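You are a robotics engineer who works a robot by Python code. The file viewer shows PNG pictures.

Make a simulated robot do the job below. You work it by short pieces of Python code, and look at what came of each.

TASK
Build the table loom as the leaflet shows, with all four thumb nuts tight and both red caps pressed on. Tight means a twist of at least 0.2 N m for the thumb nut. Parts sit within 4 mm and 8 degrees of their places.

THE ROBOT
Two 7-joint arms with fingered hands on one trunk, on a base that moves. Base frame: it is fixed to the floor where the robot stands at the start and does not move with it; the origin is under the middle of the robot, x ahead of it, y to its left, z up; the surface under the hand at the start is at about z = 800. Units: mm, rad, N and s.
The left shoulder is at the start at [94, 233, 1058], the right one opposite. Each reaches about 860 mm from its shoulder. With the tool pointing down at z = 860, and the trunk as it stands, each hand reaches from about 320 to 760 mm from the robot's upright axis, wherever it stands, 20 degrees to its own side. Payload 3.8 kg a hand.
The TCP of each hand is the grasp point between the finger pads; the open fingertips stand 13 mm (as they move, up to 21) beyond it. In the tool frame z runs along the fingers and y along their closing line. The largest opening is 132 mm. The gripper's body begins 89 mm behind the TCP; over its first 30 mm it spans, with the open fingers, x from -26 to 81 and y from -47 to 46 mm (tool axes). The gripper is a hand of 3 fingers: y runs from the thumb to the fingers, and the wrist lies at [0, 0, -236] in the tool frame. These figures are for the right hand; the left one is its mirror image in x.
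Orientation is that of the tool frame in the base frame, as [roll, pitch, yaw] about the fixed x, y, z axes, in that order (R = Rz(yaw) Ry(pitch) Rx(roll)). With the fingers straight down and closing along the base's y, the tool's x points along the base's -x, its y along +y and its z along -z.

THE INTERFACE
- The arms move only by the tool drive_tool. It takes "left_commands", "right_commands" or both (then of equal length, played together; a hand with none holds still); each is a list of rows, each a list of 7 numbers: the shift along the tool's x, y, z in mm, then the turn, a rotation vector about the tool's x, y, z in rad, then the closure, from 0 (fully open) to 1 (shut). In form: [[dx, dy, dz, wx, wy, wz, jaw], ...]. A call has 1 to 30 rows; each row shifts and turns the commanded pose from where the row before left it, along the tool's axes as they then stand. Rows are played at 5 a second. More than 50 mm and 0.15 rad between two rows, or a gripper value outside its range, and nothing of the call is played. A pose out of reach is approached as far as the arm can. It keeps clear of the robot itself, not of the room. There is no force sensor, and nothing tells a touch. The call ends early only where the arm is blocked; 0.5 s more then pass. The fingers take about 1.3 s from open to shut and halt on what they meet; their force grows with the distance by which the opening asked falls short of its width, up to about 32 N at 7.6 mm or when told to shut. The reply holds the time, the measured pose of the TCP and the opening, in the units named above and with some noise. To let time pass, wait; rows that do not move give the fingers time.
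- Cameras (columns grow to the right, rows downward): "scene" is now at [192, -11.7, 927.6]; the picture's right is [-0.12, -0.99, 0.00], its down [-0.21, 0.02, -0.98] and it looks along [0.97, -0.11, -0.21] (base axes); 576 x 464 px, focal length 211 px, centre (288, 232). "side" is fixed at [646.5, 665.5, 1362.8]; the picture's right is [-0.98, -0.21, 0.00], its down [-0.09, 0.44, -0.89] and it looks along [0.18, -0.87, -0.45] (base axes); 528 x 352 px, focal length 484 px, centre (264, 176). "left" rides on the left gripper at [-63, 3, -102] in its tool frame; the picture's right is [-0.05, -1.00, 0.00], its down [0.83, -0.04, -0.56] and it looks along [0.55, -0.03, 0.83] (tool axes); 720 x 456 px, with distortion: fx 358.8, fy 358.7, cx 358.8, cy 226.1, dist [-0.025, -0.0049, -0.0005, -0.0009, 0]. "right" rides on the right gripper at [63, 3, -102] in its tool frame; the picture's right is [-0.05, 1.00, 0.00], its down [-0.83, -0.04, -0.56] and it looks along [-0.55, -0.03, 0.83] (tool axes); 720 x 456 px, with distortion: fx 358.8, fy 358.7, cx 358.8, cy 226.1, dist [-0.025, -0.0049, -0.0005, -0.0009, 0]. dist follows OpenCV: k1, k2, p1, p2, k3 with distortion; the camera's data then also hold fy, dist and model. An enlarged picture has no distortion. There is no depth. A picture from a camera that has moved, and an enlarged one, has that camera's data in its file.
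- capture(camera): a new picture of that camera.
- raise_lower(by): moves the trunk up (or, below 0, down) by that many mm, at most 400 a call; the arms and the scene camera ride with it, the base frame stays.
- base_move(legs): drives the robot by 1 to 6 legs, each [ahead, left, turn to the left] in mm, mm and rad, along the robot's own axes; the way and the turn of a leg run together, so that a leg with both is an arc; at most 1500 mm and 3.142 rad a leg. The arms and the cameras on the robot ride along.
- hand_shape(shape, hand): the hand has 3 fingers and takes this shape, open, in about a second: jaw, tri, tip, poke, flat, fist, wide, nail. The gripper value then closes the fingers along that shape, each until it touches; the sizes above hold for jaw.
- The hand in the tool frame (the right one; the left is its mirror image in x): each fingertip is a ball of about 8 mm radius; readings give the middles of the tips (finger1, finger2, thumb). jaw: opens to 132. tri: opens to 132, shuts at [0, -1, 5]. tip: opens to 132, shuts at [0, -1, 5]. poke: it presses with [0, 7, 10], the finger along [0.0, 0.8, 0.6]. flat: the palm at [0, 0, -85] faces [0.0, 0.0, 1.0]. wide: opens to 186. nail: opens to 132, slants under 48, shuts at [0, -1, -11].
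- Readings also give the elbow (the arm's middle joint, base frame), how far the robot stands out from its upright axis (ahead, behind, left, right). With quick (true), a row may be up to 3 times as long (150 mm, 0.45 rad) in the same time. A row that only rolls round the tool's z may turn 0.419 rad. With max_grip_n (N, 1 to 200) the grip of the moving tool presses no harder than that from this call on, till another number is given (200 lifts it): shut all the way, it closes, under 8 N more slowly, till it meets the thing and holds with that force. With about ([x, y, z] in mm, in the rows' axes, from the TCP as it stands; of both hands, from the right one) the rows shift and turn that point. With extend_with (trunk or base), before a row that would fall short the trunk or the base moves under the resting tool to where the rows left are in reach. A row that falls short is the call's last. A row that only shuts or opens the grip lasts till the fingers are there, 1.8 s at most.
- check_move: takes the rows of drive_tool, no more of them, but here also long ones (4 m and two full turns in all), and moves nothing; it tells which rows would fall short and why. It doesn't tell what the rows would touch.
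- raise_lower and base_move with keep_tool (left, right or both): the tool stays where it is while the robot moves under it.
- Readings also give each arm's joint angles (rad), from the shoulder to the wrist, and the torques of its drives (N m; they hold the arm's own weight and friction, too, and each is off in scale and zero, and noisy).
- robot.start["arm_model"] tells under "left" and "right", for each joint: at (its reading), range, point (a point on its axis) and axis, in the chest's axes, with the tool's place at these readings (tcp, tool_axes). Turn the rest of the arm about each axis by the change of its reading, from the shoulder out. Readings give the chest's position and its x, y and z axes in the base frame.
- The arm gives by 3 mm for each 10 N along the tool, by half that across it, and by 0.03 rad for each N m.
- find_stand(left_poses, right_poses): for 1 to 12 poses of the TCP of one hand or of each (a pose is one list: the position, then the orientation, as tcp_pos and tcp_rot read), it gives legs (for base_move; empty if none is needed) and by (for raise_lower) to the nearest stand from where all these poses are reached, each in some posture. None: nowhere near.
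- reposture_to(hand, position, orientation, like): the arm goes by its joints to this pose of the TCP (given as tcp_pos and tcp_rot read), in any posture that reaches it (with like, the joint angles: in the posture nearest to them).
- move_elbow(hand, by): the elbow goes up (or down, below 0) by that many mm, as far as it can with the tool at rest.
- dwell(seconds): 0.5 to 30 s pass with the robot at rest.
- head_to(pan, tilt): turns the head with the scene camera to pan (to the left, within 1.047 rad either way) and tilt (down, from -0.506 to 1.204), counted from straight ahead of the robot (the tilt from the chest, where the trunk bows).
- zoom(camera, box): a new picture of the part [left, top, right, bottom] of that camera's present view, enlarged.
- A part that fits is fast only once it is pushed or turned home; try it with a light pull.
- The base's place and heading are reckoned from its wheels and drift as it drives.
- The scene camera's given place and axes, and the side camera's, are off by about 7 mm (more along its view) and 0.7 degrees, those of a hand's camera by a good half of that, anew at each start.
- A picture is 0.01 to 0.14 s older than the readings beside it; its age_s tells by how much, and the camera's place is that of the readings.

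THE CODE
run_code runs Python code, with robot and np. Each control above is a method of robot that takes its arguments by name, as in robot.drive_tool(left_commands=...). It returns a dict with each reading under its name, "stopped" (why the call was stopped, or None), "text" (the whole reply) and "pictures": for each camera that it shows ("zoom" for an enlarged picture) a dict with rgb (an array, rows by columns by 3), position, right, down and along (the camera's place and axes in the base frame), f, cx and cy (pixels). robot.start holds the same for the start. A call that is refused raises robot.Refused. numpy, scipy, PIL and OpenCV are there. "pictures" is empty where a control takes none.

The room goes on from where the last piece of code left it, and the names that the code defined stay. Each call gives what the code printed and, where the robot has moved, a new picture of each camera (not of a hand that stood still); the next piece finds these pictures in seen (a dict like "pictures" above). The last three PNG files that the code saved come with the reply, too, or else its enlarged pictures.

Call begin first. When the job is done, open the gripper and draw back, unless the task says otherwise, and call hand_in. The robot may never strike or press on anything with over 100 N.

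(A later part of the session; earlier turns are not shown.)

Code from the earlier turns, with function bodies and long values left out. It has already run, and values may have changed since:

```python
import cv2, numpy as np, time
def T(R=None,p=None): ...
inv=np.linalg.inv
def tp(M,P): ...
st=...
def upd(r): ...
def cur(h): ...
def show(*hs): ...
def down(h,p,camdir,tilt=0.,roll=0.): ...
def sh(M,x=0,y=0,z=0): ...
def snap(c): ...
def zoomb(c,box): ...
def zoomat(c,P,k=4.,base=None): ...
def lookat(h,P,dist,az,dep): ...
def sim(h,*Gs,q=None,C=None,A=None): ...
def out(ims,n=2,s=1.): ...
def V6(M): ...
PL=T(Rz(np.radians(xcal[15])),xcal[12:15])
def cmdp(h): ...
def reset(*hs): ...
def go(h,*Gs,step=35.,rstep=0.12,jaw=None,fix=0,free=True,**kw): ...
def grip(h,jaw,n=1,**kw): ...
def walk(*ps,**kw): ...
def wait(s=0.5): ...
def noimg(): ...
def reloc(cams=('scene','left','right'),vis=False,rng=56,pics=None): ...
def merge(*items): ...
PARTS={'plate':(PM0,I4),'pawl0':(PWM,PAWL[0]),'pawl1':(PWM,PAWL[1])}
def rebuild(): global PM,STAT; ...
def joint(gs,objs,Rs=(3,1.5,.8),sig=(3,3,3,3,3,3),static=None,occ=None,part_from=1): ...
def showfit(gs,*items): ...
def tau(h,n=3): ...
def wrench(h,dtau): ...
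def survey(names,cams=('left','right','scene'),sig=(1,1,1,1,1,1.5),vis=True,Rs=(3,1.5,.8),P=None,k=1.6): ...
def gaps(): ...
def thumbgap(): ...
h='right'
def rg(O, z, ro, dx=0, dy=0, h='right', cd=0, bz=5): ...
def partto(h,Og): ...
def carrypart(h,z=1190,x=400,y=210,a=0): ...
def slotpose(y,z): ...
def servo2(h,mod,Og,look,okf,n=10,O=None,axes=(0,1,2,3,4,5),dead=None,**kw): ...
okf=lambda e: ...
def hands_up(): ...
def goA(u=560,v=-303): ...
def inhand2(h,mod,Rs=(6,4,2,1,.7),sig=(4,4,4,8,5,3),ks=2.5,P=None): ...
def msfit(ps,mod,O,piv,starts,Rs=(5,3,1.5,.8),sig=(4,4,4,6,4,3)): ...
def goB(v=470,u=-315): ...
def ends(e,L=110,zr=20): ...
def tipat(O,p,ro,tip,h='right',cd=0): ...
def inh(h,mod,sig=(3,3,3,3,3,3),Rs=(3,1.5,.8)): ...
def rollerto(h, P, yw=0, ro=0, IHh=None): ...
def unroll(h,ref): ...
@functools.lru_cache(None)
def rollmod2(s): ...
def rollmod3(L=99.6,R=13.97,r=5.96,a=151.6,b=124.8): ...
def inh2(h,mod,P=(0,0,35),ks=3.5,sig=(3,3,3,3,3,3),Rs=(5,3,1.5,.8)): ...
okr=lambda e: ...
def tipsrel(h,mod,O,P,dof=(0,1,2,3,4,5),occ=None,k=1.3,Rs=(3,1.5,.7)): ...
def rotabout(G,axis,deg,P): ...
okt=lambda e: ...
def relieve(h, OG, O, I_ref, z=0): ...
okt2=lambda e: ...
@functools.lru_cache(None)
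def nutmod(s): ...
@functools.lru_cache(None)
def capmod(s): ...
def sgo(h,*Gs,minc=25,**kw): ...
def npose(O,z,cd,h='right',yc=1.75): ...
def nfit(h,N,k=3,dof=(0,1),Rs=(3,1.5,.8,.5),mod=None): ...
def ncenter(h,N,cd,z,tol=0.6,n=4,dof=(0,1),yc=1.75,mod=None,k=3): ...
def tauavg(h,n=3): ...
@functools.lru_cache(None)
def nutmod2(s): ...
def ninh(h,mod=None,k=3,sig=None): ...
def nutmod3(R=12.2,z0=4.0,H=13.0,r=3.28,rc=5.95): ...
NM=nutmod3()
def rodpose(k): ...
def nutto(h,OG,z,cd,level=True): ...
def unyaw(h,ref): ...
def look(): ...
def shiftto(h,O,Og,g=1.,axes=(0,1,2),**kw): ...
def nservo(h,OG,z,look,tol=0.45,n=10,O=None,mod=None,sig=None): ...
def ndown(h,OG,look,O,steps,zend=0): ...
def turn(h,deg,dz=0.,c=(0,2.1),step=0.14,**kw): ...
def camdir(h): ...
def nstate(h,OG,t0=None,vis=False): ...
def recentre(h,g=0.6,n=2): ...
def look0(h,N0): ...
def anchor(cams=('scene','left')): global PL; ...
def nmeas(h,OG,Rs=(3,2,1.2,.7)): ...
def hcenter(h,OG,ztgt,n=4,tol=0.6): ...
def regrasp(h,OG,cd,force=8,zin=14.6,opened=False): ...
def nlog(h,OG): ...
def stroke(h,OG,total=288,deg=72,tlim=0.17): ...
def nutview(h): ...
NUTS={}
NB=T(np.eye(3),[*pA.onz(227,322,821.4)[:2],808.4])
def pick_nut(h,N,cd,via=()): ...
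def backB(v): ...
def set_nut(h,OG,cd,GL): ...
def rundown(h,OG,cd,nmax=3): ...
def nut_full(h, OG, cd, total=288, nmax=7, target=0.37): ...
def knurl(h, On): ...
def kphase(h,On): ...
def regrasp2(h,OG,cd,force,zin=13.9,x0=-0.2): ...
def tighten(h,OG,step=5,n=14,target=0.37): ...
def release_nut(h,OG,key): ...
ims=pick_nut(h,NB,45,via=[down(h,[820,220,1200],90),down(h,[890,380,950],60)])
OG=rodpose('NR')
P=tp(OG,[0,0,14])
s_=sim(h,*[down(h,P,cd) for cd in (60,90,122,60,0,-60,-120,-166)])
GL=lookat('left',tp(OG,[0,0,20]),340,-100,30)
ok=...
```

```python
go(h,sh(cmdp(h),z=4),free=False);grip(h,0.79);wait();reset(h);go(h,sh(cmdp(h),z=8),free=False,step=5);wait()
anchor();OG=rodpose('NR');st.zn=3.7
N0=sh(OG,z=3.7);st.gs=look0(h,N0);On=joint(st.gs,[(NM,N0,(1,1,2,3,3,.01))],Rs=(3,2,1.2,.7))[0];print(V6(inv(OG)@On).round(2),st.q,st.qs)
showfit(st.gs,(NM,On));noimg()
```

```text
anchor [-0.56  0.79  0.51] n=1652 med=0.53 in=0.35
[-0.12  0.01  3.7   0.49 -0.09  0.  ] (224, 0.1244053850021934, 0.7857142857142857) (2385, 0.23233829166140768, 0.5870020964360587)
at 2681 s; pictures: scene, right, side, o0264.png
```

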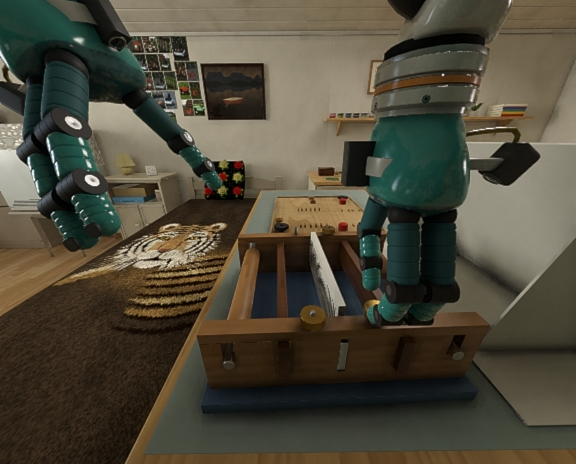

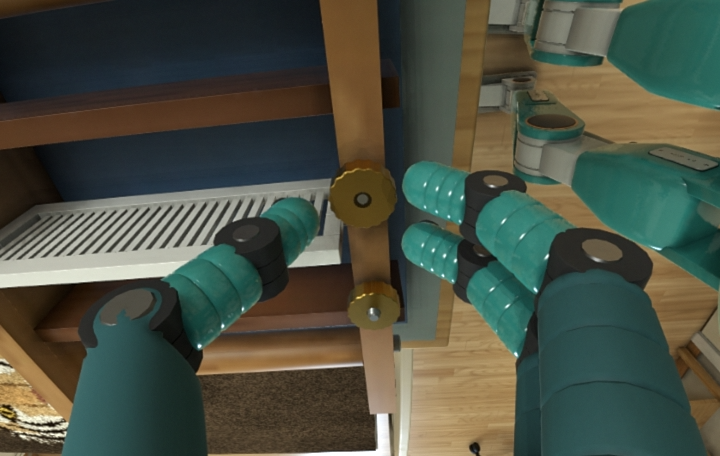

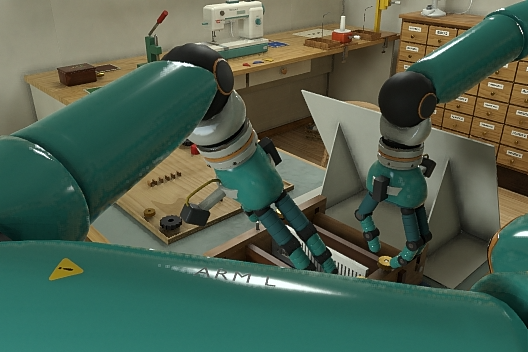

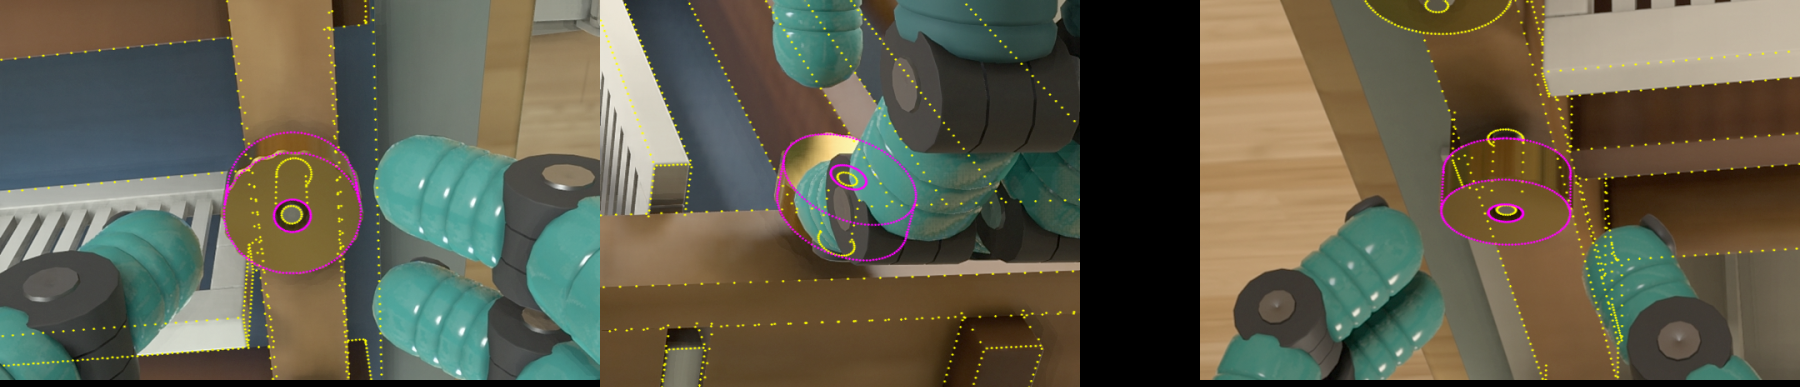

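```python
regrasp(h,OG,122,opened=True,zin=14.2);go(h,sh(cmdp(h),z=-1.5),free=False)
stroke(h,OG,deg=96,tlim=0.17)
if st.zn<3.3:
    ok=rundown(h,OG,122,3);print(ok,st.zn)
noimg()
```

```text
gripped cd 122 nut in hand [-0.5  2.  14. ] z 3.80 t7open 0.065
cd 26 z 3.51 c [-0.   2.3 13.5] t7 0.088 q7 -0.57 lag [ 0.5  1.2 -0.8] in=0.77
cd -70 z 3.27 c [-0.3  1.4 13.4] t7 0.068 q7 1.12 lag [ 1.6 -1.1 -1.2] in=0.92
cd -166 z 2.98 c [-0.3  2.4 13.5] t7 0.072 q7 2.79 lag [-0.1  0.1  0.3] in=0.93
gripped cd 122 nut in hand [-1.   2.6 14.9] z 2.97 t7open 0.060
cd 26 z 2.65 c [-0.9  2.5 14.7] t7 0.068 q7 -0.56 lag [ 1.6 -0.3  1.5] in=0.79
cd -70 z 2.52 c [-0.8  2.8 14.6] t7 0.075 q7 1.13 lag [-0.2 -0.1  0.4] in=0.91
cd -166 z 2.21 c [-0.7  3.2 15. ] t7 0.075 q7 2.79 lag [ 1.4 -0.1  0.2] in=0.90
gripped cd 122 nut in hand [-1.6  2.4 13.9] z 2.21 t7open 0.057
cd 26 z 1.96 c [-0.5  2.4 13.4] t7 0.083 q7 -0.56 lag [ 0.2  0.3 -0.7] in=0.79
cd -70 z 1.77 c [-0.4  2.6 13.5] t7 0.110 q7 1.13 lag [ 0.6  0.6 -1. ] in=0.88
cd -166 z 1.54 c [-0.8  2.4 13.5] t7 0.075 q7 2.80 lag [-0.6 -1.7 -0.7] in=0.81
gripped cd 122 nut in hand [-1.1  1.3 14. ] z 1.40 t7open 0.055
cd 26 z 1.19 c [-0.3  1.1 13.6] t7 0.092 q7 -0.56 lag [2.  0.7 1.2] in=0.77
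cd -70 z 0.95 c [-0.7  1.3 14. ] t7 0.085 q7 1.12 lag [ 1.6 -1.1  0.3] in=0.90
cd -166 z 0.70 c [-0.1  1.3 14.3] t7 0.093 q7 2.79 lag [0.2 0.2 1.2] in=0.81
False 0.7012831754149147
at 2836 s; pictures: scene, right, side
```

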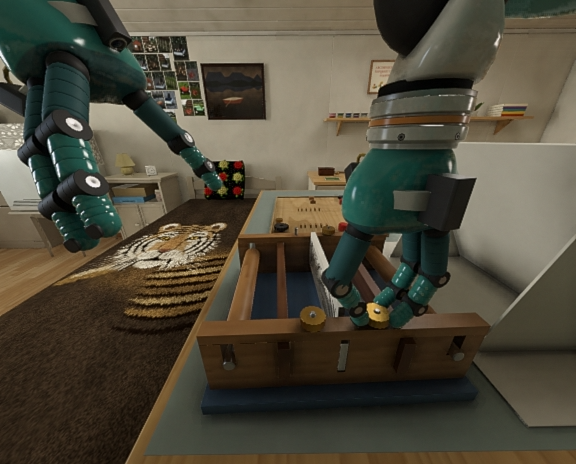

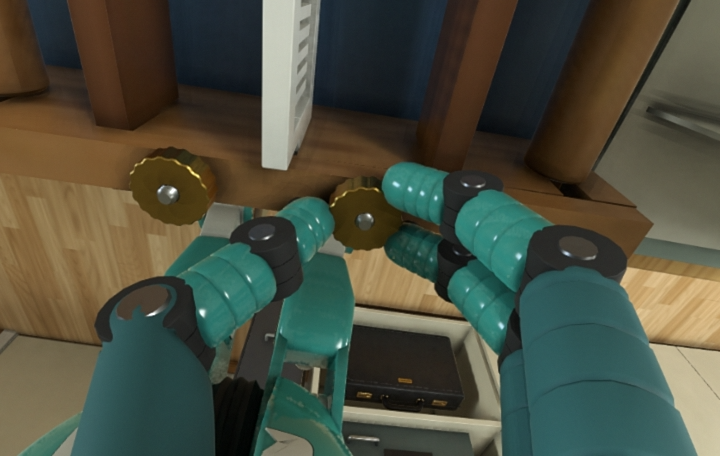

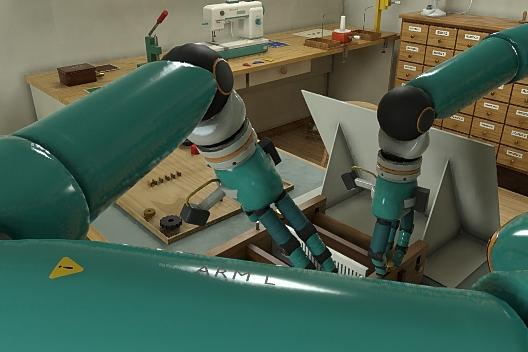

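```python
def openup(h,ease=0):
    if ease: turn(h,-ease,0,c=st.c)
    grip(h,0.79);wait();reset(h);go(h,sh(cmdp(h),z=14),free=False,step=5)
def finish_nut(h,OG,cd,nmax=4):
    for k_ in range(nmax):
        regrasp2(h,OG,cd,28)
        ok=tighten(h,OG,step=12,n=22)
        if ok: return True
        openup(h,6)
    return False
regrasp(h,OG,122,force=10);stroke(h,OG,deg=72,tlim=0.15) if False else None
for d in (96,96,48,48):
    turn(h,d,-d/360,c=st.c);t=nlog(h,OG)
    if t>0.15: break
    recentre(h,n=1,g=0.5)
openup(h)
ok=finish_nut(h,OG,122,nmax=2);print(ok);out([nutview(h)],1);noimg()
```

```text
gripped cd 122 nut in hand [-0.1  2.4 14.7] z 0.60 t7open 0.062
cd 26 z 0.40 c [ 0.3  3.  14.5] t7 0.098 q7 -0.56 lag [-0.3 -0.6  0.6] in=0.73
cd -70 z 0.13 c [ 0.8  2.3 14.7] t7 0.098 q7 1.12 lag [ 1.2 -0.1 -0.3] in=0.90
cd -118 z 0.26 c [ 0.6  2.  14.6] t7 0.087 q7 1.96 lag [ 0.7 -0.3 -0.3] in=0.74
cd -166 z 0.00 c [ 0.3  2.2 15.5] t7 0.070 q7 2.79 lag [-0.9 -1.4 -1.7] in=0.83
gripped cd 122 [-0.6  1.8 13.6] t7open 0.070 knurl 1.1 (57)
cd 110 c [-0.4  2.2 13.2] t7 0.072 knurl 17.0 (21) lag [ 1.  -0.2  1.2]
cd 98 c [-0.6  2.1 13.5] t7 0.085 knurl 4.7 (30) lag [ 1.1 -0.4  1.3]
cd 86 c [-0.5  2.2 13.3] t7 0.087 knurl 12.5 (30) lag [0.9 0.2 1.4]
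cd 74 c [-0.3  2.3 13.5] t7 0.075 knurl 16.9 (10) lag [ 1.2 -0.1  0.9]
cd 62 c [-0.3  2.3 13.5] t7 0.097 knurl 8.4 (27) lag [-0.3 -0.4  0.9]
cd 50 c [-0.3  2.3 13.7] t7 0.110 knurl 1.0 (14) lag [-0.2 -0.3  0.6]
cd 38 c [-0.4  2.5 13.8] t7 0.125 knurl 8.1 (26) lag [ 1.1 -0.2  0.6]
cd 26 c [-0.3  2.5 13.9] t7 0.170 knurl 8.3 (4) lag [ 1.2 -0.3  0.6]
cd 14 c [-0.3  2.4 13.6] t7 0.198 knurl 5.3 (10) lag [0.8 0.1 1.2]
cd 2 c [-0.3  2.5 13.8] t7 0.228 knurl 14.8 (12) lag [ 0.8 -0.1  0.9]
cd -10 c [-0.3  2.3 13.8] t7 0.262 knurl 4.5 (22) lag [ 0.4 -0.3 -0. ]
cd -22 c [-0.4  2.4 13.9] t7 0.303 knurl 13.9 (15) lag [ 0.6 -0.3 -0.1]
cd -34 c [-0.5  2.4 14.1] t7 0.343 knurl 4.7 (35) lag [ 0.4 -0.4 -1.3]
cd -46 c [-0.2  2.  13.7] t7 0.377 knurl 13.9 (39) lag [ 0.4  0.  -1.3]
cd -58 c [-0.3  2.2 13.7] t7 0.408 knurl 3.6 (33) lag [ 1.1 -1.9  0.1]
cd -70 c [-0.4  2.4 13.8] t7 0.448 knurl 13.6 (26) lag [ 0.9 -2.1  0.1]
True
at 2970 s; pictures: scene, right, side, o0267.png
```

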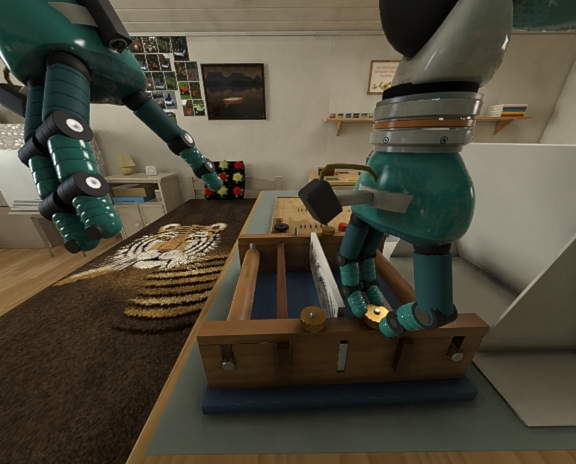

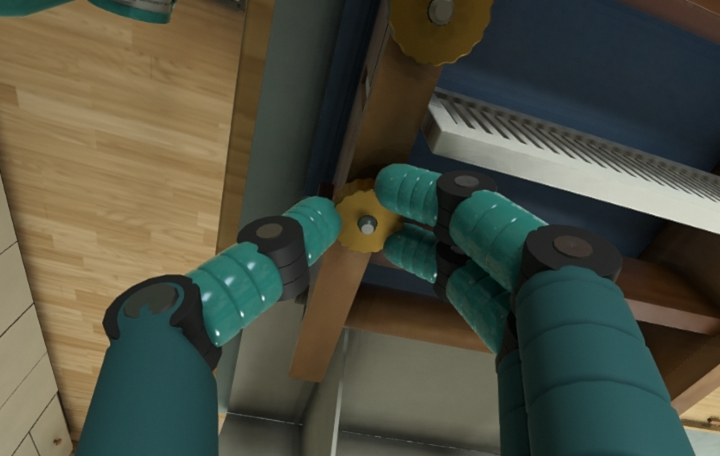

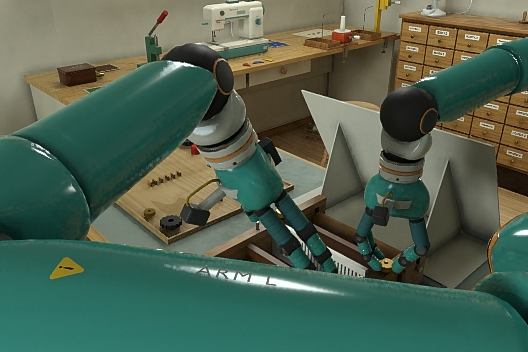

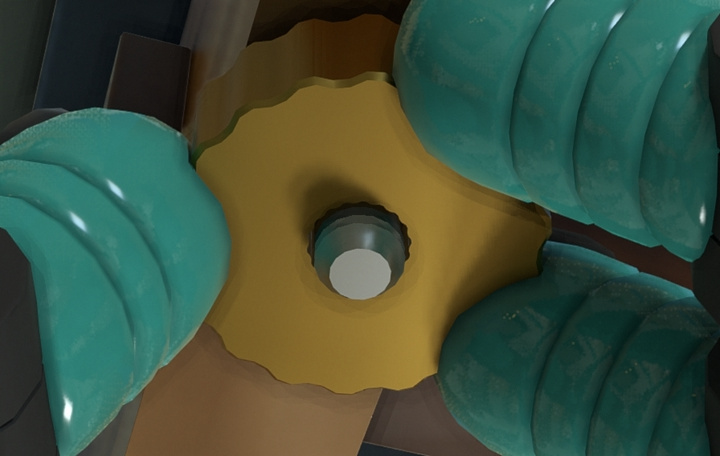

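```python
def release_nut(h,OG,key):
    t1=tauavg(h,2)[6];turn(h,-8,0,c=st.c);t3=tauavg(h,1)[6];grip(h,0.79);wait();t2=tauavg(h,2)[6]
    reset(h);go(h,sh(cmdp(h),z=16),free=False,step=5);wait();On,c,z=nmeas(h,OG)
    print('held %.3f eased %.3f open %.3f z %.2f'%(t1,t3,t2,z),st.q,'knurl %.1f (%.0f)'%kphase(h,On));NUTS[key]=(t1,t2,z)
    PARTS['nut'+key]=(NM,inv(PL)@On);rebuild()
    go(h,sh(cmdp(h),z=90),step=20);reset(h)
    q7=st.r[h+'_joint angles'][6]
    if q7>0.9: turn(h,-np.degrees(q7),0)
    elif q7<-1.6: turn(h,np.degrees(-0.6-q7),0)
release_nut(h,OG,'NR')
go('left',sh(cmdp('left'),z=80,y=40))
goA(540,-330)
walk((540,-305,133));r=upd(robot.head_to(pan=-0.8,tilt=0.4));reloc(rng=16);show()
NC=T(np.eye(3),[600,480,808.4])
sgo(h,down(h,[590,230,1230],110),down(h,[600,380,1050],106),npose(NC,90,106),jaw=0.6);wait()
pA=zoomat(h,[570,478,815],2);out([pA.rgb],1);noimg()
```

```text
held 0.442 eased 0.103 open 0.058 z -0.12 (194, 0.1652297245325135, 0.7783505154639175) knurl 14.2 (80)
reloc dx 24.5 dy -13.8 da -1.51 n=568 med=1.50 in=0.12 peak 1.82
robot [ 527. -422.] 92.1 chest z 1179.9 out [452.0, 280.0, 500.0, 499.0] t 3015.2
left [ 300.2  -28.2 1229.3] x [-0.042  0.999  0.004] z [-0.001  0.004 -1.   ] w 131.8 q [ 2.11  1.24 -1.3   1.69  2.11 -1.87 -0.56] elb [  86. -210. 1362.]
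right [ 717.3  -12.5 1229.3] x [ 0.044 -0.999 -0.003] z [ 0.003  0.003 -1.   ] w 27.5 q [ 2.09  1.23 -1.26  1.69  2.1  -1.89 -0.56] elb [ 948. -173. 1360.]
reloc dx -3.7 dy 0.7 da -0.07 n=483 med=1.17 in=0.17 peak 1.30
robot [ 540. -334.] 90.1 chest z 1180.7 out [451.0, 280.0, 500.0, 499.0] t 3017.0
left [ 334.    72.8 1229.5] x [-0.004  1.     0.004] z [-0.001  0.004 -1.   ] w 131.8 q [ 2.11  1.24 -1.3   1.69  2.11 -1.88 -0.56] elb [ 112. -100. 1364.]
right [ 751.7   71.  1230.8] x [ 0.006 -1.    -0.005] z [ 0.002  0.005 -1.   ] w 27.5 q [ 2.09  1.23 -1.26  1.69  2.1  -1.89 -0.56] elb [ 972.  -96. 1358.]
reloc dx 2.3 dy 4.8 da -0.83 n=330 med=0.88 in=0.30 peak 1.25
robot [ 544. -298.] 133.8 chest z 1180.8 out [453.0, 280.0, 500.0, 499.0] t 3021.0
left [ 115.8 -154.5 1227.6] x [-0.695  0.719  0.004] z [-0.003  0.002 -1.   ] w 131.8 q [ 2.11  1.24 -1.3   1.68  2.11 -1.88 -0.56] elb [  75. -433. 1363.]
right [ 418.   134.6 1229.8] x [ 0.696 -0.718 -0.002] z [-0.     0.003 -1.   ] w 27.5 q [ 2.09  1.23 -1.26  1.69  2.1  -1.89 -0.56] elb [ 694.  166. 1359.]
at 3026 s; pictures: scene, right, left, side, o0269.png, o0270.png
```

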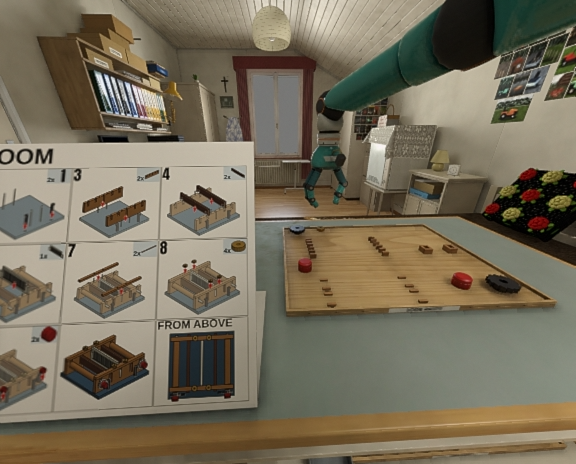

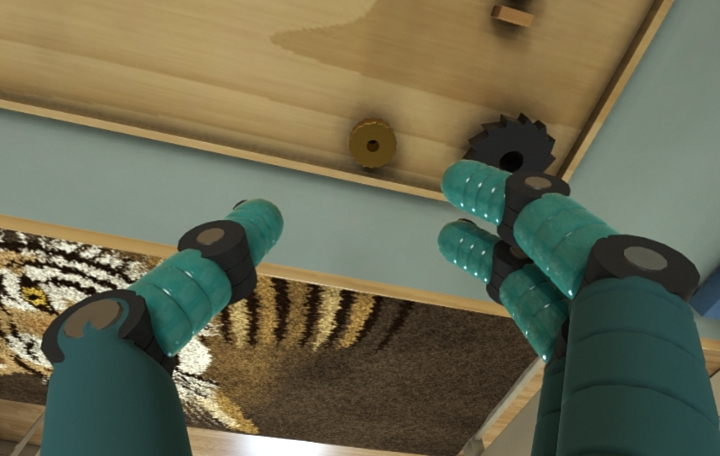

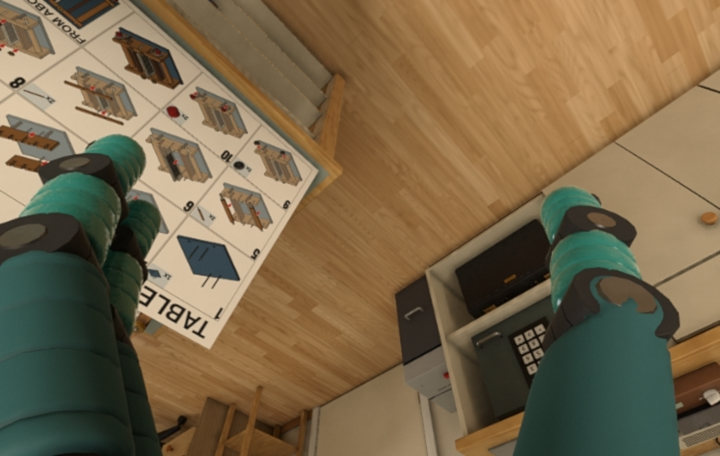

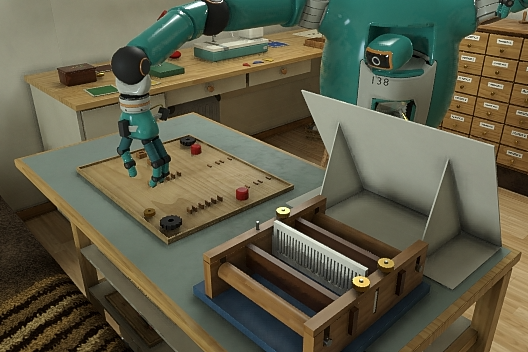

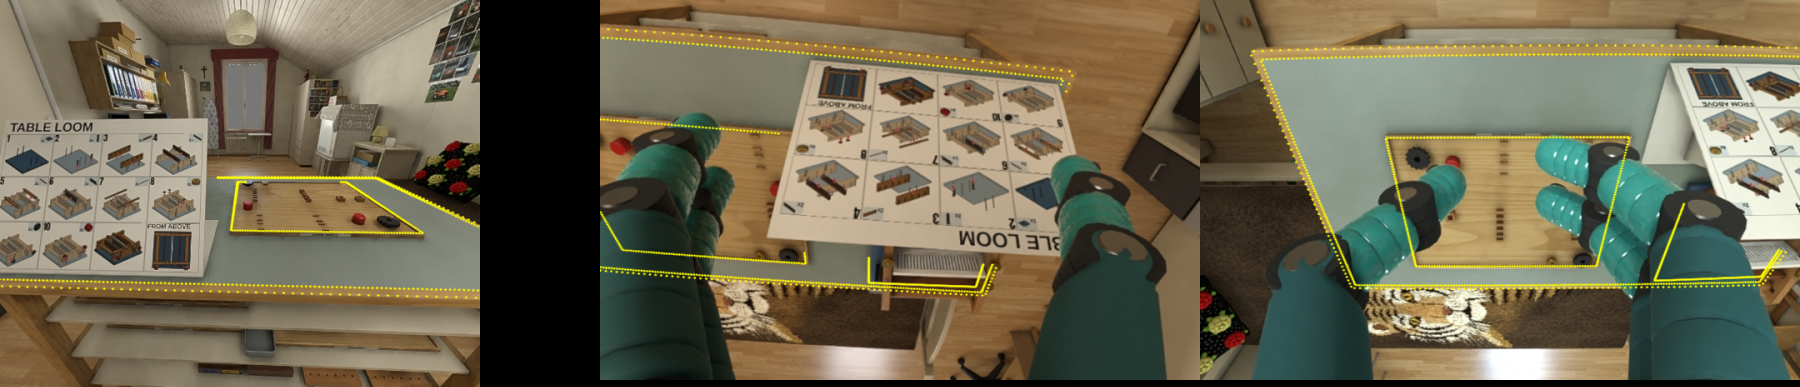

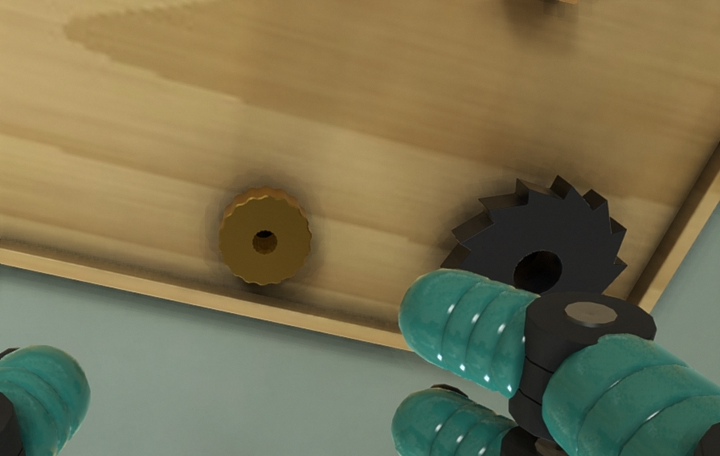

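```python
import inspect
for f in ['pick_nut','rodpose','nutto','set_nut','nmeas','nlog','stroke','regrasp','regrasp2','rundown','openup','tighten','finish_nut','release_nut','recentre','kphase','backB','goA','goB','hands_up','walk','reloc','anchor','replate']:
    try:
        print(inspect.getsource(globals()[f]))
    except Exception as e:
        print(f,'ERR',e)
noimg()
```

```text
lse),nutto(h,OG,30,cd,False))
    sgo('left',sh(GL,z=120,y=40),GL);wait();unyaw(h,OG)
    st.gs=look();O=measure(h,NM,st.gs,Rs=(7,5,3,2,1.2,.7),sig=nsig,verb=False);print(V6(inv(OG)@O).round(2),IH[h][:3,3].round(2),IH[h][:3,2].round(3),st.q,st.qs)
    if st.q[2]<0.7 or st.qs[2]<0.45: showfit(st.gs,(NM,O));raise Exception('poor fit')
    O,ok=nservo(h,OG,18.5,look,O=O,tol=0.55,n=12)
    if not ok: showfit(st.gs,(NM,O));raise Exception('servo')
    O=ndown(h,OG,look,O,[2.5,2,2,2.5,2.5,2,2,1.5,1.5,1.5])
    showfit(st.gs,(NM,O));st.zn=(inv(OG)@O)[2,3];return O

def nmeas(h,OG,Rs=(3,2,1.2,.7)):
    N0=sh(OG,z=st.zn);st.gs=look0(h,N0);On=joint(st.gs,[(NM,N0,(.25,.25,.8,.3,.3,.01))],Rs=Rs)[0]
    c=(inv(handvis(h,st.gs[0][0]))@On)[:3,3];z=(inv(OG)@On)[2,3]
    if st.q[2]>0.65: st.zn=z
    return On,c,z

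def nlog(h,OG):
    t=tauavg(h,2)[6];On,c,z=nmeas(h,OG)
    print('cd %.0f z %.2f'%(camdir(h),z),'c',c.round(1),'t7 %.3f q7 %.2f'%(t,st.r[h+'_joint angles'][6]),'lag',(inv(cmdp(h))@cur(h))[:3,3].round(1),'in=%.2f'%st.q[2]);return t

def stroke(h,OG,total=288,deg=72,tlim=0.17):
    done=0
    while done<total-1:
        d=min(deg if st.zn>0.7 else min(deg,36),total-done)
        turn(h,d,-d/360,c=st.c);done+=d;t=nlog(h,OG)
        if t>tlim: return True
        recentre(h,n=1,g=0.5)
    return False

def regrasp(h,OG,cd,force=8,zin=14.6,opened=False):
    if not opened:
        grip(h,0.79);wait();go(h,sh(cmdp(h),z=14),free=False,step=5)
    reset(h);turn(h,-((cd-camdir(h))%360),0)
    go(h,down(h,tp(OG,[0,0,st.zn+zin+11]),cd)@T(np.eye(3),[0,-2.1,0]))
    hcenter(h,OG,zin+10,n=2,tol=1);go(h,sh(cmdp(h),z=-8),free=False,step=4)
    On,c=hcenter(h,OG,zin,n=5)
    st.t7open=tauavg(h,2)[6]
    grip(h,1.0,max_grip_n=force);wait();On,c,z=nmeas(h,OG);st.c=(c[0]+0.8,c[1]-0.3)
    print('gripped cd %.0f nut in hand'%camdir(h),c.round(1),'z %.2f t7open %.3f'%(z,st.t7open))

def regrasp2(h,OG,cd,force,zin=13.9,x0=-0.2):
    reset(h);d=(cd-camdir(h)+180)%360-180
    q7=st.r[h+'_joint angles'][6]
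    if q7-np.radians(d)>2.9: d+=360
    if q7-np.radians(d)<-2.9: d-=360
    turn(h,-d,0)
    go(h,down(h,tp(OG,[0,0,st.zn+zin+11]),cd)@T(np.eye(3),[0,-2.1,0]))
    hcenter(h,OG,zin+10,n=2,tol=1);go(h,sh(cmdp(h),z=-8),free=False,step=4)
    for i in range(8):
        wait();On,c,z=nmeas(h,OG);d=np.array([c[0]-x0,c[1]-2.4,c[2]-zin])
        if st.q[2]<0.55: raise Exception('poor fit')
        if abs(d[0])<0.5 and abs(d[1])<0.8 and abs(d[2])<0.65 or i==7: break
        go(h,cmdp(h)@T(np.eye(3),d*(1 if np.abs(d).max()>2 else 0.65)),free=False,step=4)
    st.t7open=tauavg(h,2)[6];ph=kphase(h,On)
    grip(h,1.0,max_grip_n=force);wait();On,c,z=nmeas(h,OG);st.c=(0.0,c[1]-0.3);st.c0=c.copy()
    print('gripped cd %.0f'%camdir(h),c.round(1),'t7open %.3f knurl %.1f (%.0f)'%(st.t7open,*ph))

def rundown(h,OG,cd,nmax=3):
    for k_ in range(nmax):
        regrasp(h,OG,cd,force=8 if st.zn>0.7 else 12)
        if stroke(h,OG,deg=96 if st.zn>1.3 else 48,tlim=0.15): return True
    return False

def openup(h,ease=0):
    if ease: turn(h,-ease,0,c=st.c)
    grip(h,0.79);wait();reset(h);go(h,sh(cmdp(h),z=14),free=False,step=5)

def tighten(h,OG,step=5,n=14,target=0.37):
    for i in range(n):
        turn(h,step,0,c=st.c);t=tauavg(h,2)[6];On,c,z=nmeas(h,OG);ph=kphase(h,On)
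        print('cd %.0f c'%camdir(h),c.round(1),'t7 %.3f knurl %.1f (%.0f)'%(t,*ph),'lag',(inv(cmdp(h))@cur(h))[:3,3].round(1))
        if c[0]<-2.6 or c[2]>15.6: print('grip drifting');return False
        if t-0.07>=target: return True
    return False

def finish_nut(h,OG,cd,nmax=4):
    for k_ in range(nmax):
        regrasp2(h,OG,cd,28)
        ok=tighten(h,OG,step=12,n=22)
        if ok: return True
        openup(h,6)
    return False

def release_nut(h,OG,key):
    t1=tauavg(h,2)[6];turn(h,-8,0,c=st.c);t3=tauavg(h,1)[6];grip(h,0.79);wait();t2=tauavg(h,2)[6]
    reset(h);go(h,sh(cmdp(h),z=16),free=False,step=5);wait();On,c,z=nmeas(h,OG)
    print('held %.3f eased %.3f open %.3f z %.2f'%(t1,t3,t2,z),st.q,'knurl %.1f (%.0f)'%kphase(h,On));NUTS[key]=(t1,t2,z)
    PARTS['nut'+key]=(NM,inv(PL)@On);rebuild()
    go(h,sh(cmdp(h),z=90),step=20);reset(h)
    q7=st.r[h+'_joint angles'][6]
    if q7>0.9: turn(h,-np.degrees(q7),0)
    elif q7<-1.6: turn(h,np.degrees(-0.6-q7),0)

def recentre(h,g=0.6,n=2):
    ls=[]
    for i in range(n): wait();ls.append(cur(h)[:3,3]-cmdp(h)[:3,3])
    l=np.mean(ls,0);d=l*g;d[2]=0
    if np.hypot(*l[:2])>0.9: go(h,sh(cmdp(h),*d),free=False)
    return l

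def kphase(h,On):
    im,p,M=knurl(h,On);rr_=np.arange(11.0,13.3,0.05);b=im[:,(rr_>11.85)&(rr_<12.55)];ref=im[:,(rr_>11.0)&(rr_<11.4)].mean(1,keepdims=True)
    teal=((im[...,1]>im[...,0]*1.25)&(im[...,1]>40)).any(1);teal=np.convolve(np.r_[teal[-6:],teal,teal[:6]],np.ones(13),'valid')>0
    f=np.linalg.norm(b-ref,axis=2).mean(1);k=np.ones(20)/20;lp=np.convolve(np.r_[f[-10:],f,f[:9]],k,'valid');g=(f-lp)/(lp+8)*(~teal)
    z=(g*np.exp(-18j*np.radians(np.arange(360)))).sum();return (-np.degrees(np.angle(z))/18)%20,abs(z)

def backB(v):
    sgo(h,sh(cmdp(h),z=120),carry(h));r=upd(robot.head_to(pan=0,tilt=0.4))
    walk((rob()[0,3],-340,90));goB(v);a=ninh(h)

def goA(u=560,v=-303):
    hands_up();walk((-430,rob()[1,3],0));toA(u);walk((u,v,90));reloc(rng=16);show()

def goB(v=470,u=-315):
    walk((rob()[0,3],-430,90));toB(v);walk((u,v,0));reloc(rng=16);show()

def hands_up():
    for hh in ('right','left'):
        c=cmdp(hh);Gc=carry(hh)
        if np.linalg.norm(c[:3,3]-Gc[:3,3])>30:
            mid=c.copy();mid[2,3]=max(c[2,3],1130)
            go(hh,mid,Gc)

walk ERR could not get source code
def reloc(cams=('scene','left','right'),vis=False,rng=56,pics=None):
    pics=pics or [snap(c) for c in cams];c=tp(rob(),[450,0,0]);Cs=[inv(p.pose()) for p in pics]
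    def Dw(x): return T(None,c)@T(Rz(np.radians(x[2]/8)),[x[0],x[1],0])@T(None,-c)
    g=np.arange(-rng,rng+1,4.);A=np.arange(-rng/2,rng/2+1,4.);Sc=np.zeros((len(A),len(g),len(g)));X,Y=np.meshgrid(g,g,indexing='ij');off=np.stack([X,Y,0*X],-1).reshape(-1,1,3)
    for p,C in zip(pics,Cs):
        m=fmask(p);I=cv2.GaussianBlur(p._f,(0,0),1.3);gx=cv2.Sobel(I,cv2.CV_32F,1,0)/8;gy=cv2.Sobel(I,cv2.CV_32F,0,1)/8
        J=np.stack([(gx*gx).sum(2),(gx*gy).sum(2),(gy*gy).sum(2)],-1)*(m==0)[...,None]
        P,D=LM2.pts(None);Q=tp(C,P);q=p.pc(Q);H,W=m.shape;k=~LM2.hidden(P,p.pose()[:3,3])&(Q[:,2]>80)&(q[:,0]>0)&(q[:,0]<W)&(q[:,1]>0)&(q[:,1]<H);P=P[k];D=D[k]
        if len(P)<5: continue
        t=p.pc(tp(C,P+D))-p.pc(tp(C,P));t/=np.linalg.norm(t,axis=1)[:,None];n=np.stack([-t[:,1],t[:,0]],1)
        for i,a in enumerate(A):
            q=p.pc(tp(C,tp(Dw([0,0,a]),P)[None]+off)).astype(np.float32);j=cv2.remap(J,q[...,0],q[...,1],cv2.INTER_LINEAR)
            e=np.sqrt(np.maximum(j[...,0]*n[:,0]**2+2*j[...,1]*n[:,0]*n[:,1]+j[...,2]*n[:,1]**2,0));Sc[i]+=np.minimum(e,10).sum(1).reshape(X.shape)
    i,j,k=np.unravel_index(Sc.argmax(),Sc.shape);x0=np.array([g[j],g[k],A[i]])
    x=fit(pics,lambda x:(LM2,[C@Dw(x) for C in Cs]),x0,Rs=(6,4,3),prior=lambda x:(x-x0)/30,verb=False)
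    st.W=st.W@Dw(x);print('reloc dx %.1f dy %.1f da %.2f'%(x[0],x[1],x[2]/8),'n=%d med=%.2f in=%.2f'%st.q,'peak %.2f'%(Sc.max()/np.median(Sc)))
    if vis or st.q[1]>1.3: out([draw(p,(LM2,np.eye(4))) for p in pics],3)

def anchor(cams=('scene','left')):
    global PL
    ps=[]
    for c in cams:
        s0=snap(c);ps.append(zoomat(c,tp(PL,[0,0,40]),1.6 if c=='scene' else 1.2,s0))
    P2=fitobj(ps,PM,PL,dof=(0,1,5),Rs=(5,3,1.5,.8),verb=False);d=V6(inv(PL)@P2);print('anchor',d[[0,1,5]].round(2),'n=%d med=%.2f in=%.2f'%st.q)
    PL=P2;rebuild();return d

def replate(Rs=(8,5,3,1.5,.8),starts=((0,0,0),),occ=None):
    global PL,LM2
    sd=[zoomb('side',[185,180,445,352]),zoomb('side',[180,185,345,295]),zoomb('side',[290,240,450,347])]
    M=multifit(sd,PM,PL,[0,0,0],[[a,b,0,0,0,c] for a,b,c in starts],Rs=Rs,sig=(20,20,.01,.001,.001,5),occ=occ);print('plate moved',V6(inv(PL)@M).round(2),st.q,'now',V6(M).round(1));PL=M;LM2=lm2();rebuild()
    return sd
at 3026 s; pictures: none, as the robot has not moved
```

```python
noimg()
```

```text
at 3026 s; pictures: none, as the robot has not moved
```

```python
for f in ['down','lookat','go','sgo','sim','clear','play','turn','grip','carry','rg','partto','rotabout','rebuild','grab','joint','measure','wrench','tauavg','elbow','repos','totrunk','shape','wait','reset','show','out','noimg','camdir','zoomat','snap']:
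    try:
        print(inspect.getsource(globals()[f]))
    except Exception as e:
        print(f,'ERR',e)
noimg()
```

```text
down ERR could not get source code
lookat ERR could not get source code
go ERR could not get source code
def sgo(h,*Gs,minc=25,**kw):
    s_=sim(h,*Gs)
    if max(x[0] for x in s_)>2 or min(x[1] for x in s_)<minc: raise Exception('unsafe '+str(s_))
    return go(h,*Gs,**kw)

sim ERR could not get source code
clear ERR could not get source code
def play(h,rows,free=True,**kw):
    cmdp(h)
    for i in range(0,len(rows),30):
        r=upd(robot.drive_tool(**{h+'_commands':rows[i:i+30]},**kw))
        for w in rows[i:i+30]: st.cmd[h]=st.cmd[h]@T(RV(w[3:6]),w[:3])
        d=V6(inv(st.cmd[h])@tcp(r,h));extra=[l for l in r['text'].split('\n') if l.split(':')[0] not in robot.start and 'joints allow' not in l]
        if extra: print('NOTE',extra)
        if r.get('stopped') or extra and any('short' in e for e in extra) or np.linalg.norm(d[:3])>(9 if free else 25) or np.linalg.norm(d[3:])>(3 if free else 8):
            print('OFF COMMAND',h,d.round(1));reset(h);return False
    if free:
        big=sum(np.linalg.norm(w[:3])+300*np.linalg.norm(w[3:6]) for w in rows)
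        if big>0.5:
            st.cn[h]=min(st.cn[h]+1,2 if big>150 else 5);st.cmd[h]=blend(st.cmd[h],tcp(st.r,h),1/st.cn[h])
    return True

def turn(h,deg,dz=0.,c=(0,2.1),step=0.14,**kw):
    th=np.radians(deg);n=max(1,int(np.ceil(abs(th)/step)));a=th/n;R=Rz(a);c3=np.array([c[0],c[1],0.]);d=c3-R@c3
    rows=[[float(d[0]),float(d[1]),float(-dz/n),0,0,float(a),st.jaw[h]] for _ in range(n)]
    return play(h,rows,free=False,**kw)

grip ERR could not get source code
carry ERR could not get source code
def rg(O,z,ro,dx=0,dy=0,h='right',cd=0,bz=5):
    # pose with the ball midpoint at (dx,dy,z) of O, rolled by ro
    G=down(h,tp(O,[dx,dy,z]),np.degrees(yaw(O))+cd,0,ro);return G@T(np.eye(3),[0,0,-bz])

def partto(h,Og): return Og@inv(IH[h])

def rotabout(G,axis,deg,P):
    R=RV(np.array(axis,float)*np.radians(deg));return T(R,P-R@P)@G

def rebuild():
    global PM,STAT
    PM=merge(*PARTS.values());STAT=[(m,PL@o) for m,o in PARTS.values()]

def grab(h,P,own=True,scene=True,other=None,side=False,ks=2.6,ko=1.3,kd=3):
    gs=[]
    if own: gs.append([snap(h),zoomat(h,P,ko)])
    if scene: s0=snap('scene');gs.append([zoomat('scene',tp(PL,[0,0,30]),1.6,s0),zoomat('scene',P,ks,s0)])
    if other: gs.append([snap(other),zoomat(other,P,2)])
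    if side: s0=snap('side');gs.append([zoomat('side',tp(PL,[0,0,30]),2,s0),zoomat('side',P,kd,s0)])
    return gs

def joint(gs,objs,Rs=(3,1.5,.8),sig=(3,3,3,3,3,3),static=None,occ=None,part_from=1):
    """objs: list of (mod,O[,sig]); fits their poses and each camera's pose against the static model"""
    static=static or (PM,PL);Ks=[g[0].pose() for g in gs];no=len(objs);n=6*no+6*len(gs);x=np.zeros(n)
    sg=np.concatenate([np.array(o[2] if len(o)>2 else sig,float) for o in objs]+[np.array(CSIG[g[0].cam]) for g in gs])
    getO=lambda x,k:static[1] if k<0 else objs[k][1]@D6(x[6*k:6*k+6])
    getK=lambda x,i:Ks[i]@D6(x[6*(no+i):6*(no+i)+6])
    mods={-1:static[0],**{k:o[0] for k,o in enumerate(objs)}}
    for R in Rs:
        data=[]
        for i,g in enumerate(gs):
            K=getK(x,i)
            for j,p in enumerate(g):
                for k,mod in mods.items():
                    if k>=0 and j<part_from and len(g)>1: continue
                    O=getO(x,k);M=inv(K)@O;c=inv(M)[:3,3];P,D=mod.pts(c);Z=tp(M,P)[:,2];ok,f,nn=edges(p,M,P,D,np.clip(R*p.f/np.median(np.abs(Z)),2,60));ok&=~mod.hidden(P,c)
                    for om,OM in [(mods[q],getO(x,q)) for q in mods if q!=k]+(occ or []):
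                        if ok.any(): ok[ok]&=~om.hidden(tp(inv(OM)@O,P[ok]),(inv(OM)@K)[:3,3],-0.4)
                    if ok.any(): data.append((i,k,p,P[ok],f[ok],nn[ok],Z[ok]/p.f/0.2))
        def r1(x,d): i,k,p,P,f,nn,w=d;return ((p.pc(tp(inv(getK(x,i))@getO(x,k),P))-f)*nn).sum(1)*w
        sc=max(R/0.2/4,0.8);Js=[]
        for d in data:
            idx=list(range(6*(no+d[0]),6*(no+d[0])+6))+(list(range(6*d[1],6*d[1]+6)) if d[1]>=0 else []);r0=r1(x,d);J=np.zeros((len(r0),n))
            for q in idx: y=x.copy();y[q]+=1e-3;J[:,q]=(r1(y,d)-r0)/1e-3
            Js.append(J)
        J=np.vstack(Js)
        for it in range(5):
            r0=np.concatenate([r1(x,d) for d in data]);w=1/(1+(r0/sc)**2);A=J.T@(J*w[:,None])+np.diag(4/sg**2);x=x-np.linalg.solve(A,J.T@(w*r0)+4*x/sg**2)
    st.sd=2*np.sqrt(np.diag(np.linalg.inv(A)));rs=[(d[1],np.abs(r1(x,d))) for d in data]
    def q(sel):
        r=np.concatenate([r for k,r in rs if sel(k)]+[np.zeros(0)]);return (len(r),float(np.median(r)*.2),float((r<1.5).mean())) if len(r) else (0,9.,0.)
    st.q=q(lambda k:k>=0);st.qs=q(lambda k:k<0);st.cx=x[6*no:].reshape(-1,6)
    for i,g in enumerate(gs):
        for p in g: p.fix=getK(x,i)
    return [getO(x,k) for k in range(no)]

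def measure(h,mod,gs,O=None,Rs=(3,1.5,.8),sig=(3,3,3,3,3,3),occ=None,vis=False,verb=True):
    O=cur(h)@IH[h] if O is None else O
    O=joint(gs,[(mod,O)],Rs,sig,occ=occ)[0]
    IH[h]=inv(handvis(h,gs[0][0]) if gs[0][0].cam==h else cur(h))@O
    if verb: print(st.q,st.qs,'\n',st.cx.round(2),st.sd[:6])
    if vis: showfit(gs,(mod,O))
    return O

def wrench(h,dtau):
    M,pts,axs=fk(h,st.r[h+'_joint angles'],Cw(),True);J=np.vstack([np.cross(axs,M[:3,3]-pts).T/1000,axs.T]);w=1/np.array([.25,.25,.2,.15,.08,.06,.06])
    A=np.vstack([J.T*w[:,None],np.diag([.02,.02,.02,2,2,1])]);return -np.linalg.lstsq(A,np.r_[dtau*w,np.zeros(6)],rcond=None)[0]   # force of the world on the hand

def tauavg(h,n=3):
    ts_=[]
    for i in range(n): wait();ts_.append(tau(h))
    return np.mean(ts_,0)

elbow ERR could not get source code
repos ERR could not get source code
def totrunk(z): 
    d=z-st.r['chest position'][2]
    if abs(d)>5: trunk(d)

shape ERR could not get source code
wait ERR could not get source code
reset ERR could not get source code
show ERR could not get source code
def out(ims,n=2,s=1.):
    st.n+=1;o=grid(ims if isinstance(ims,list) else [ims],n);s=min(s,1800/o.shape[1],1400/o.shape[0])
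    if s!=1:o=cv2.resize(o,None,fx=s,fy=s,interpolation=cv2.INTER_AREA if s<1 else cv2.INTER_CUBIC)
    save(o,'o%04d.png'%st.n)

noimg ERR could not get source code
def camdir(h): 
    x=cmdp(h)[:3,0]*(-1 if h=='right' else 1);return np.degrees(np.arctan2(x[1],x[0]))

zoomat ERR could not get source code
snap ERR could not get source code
at 3026 s; pictures: none, as the robot has not moved
```

```python
NC=T(np.eye(3),[*pA.onz(265,242,821.4)[:2],808.4]);print(NC[:3,3])
ims=pick_nut(h,NC,106);out(ims,2);noimg()
```

```text
[594.152 483.196 808.4  ]
[593.4 484.5 808.4] (92, 0.13394399155968845, 0.7391304347826086)
  part in hand [ 1.02  0.86 31.02] n=91 med=0.11 in=0.90
  part in hand [ 0.15  1.97 32.22] n=90 med=0.11 in=0.86
  part in hand [ 0.8   2.08 18.73] n=91 med=0.11 in=0.86
  part in hand [ 0.86  2.14 18.84] n=91 med=0.11 in=0.89
  part in hand [ 0.42  1.95 17.94] n=91 med=0.10 in=0.91
  part in hand [ 0.54  2.15 16.22] n=91 med=0.11 in=0.84
force [-0.   0.1  0. ]
in hand [ 0.1   1.75 12.34] [ 0.001  0.009 -1.   ] w 15.5 n=60 med=0.08 in=0.90
at 3042 s; pictures: scene, right, side, o0275.png
```

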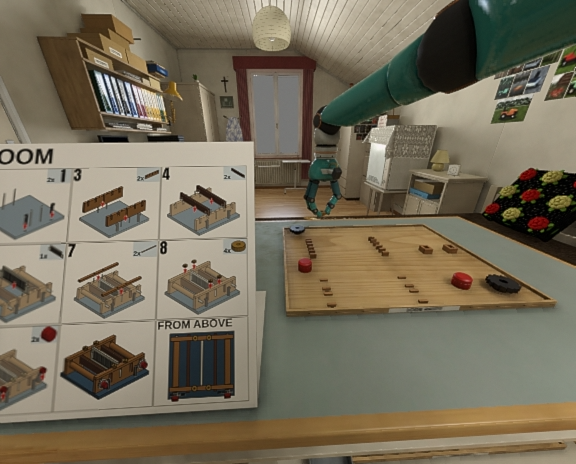

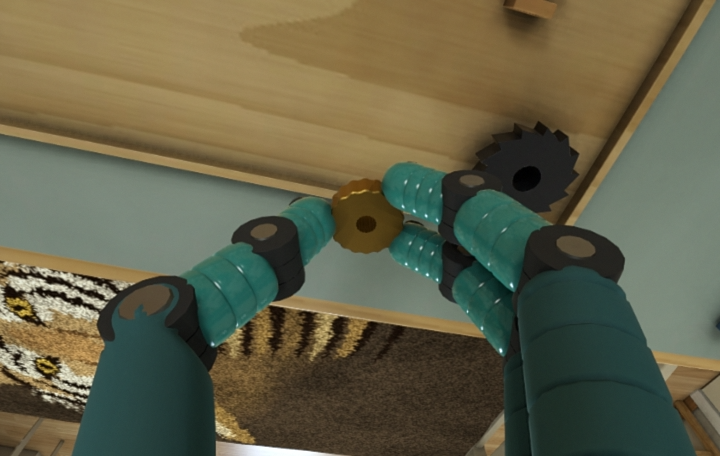

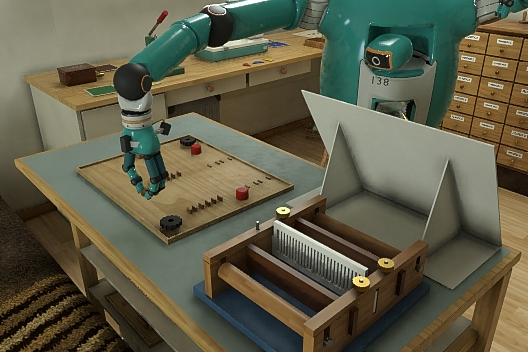

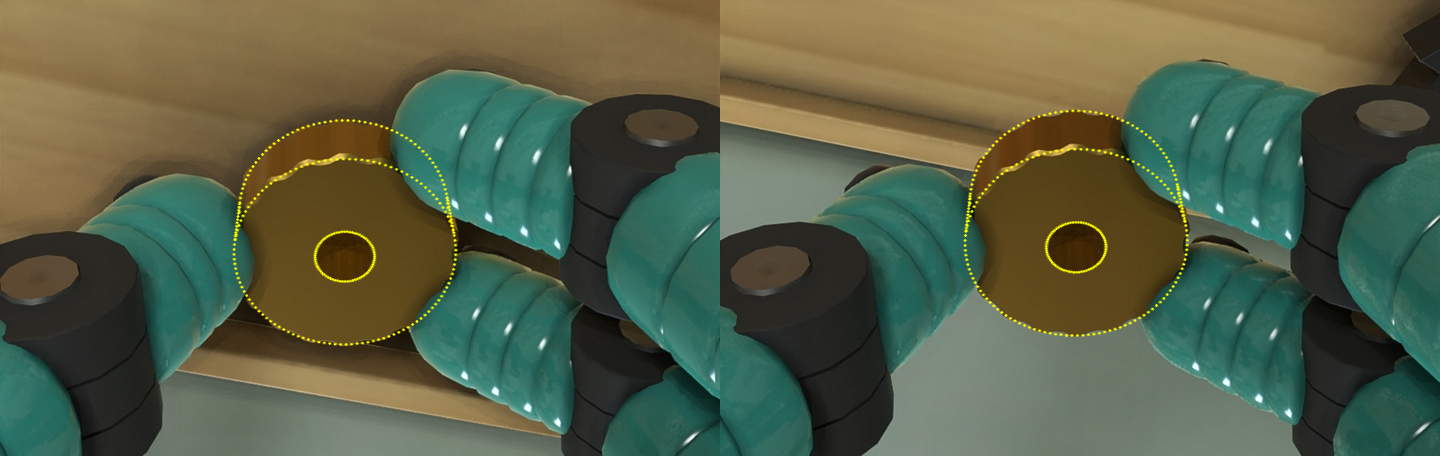

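```python
w1=zoomb('right',[440,100,620,230])
w2=zoomb('scene',[440,255,540,310]);w3=zoomb('scene',[275,210,325,245])
w4=zoomb('side',[145,200,200,240])
out([w1.rgb,w2.rgb,w3.rgb,w4.rgb],2)
r=upd(robot.head_to(pan=0.0,tilt=0.35));p=snap('scene');out([p.rgb],1,1.5);noimg()
```

```text
at 3044 s; pictures: scene, side, o0277.png, o0278.png
```

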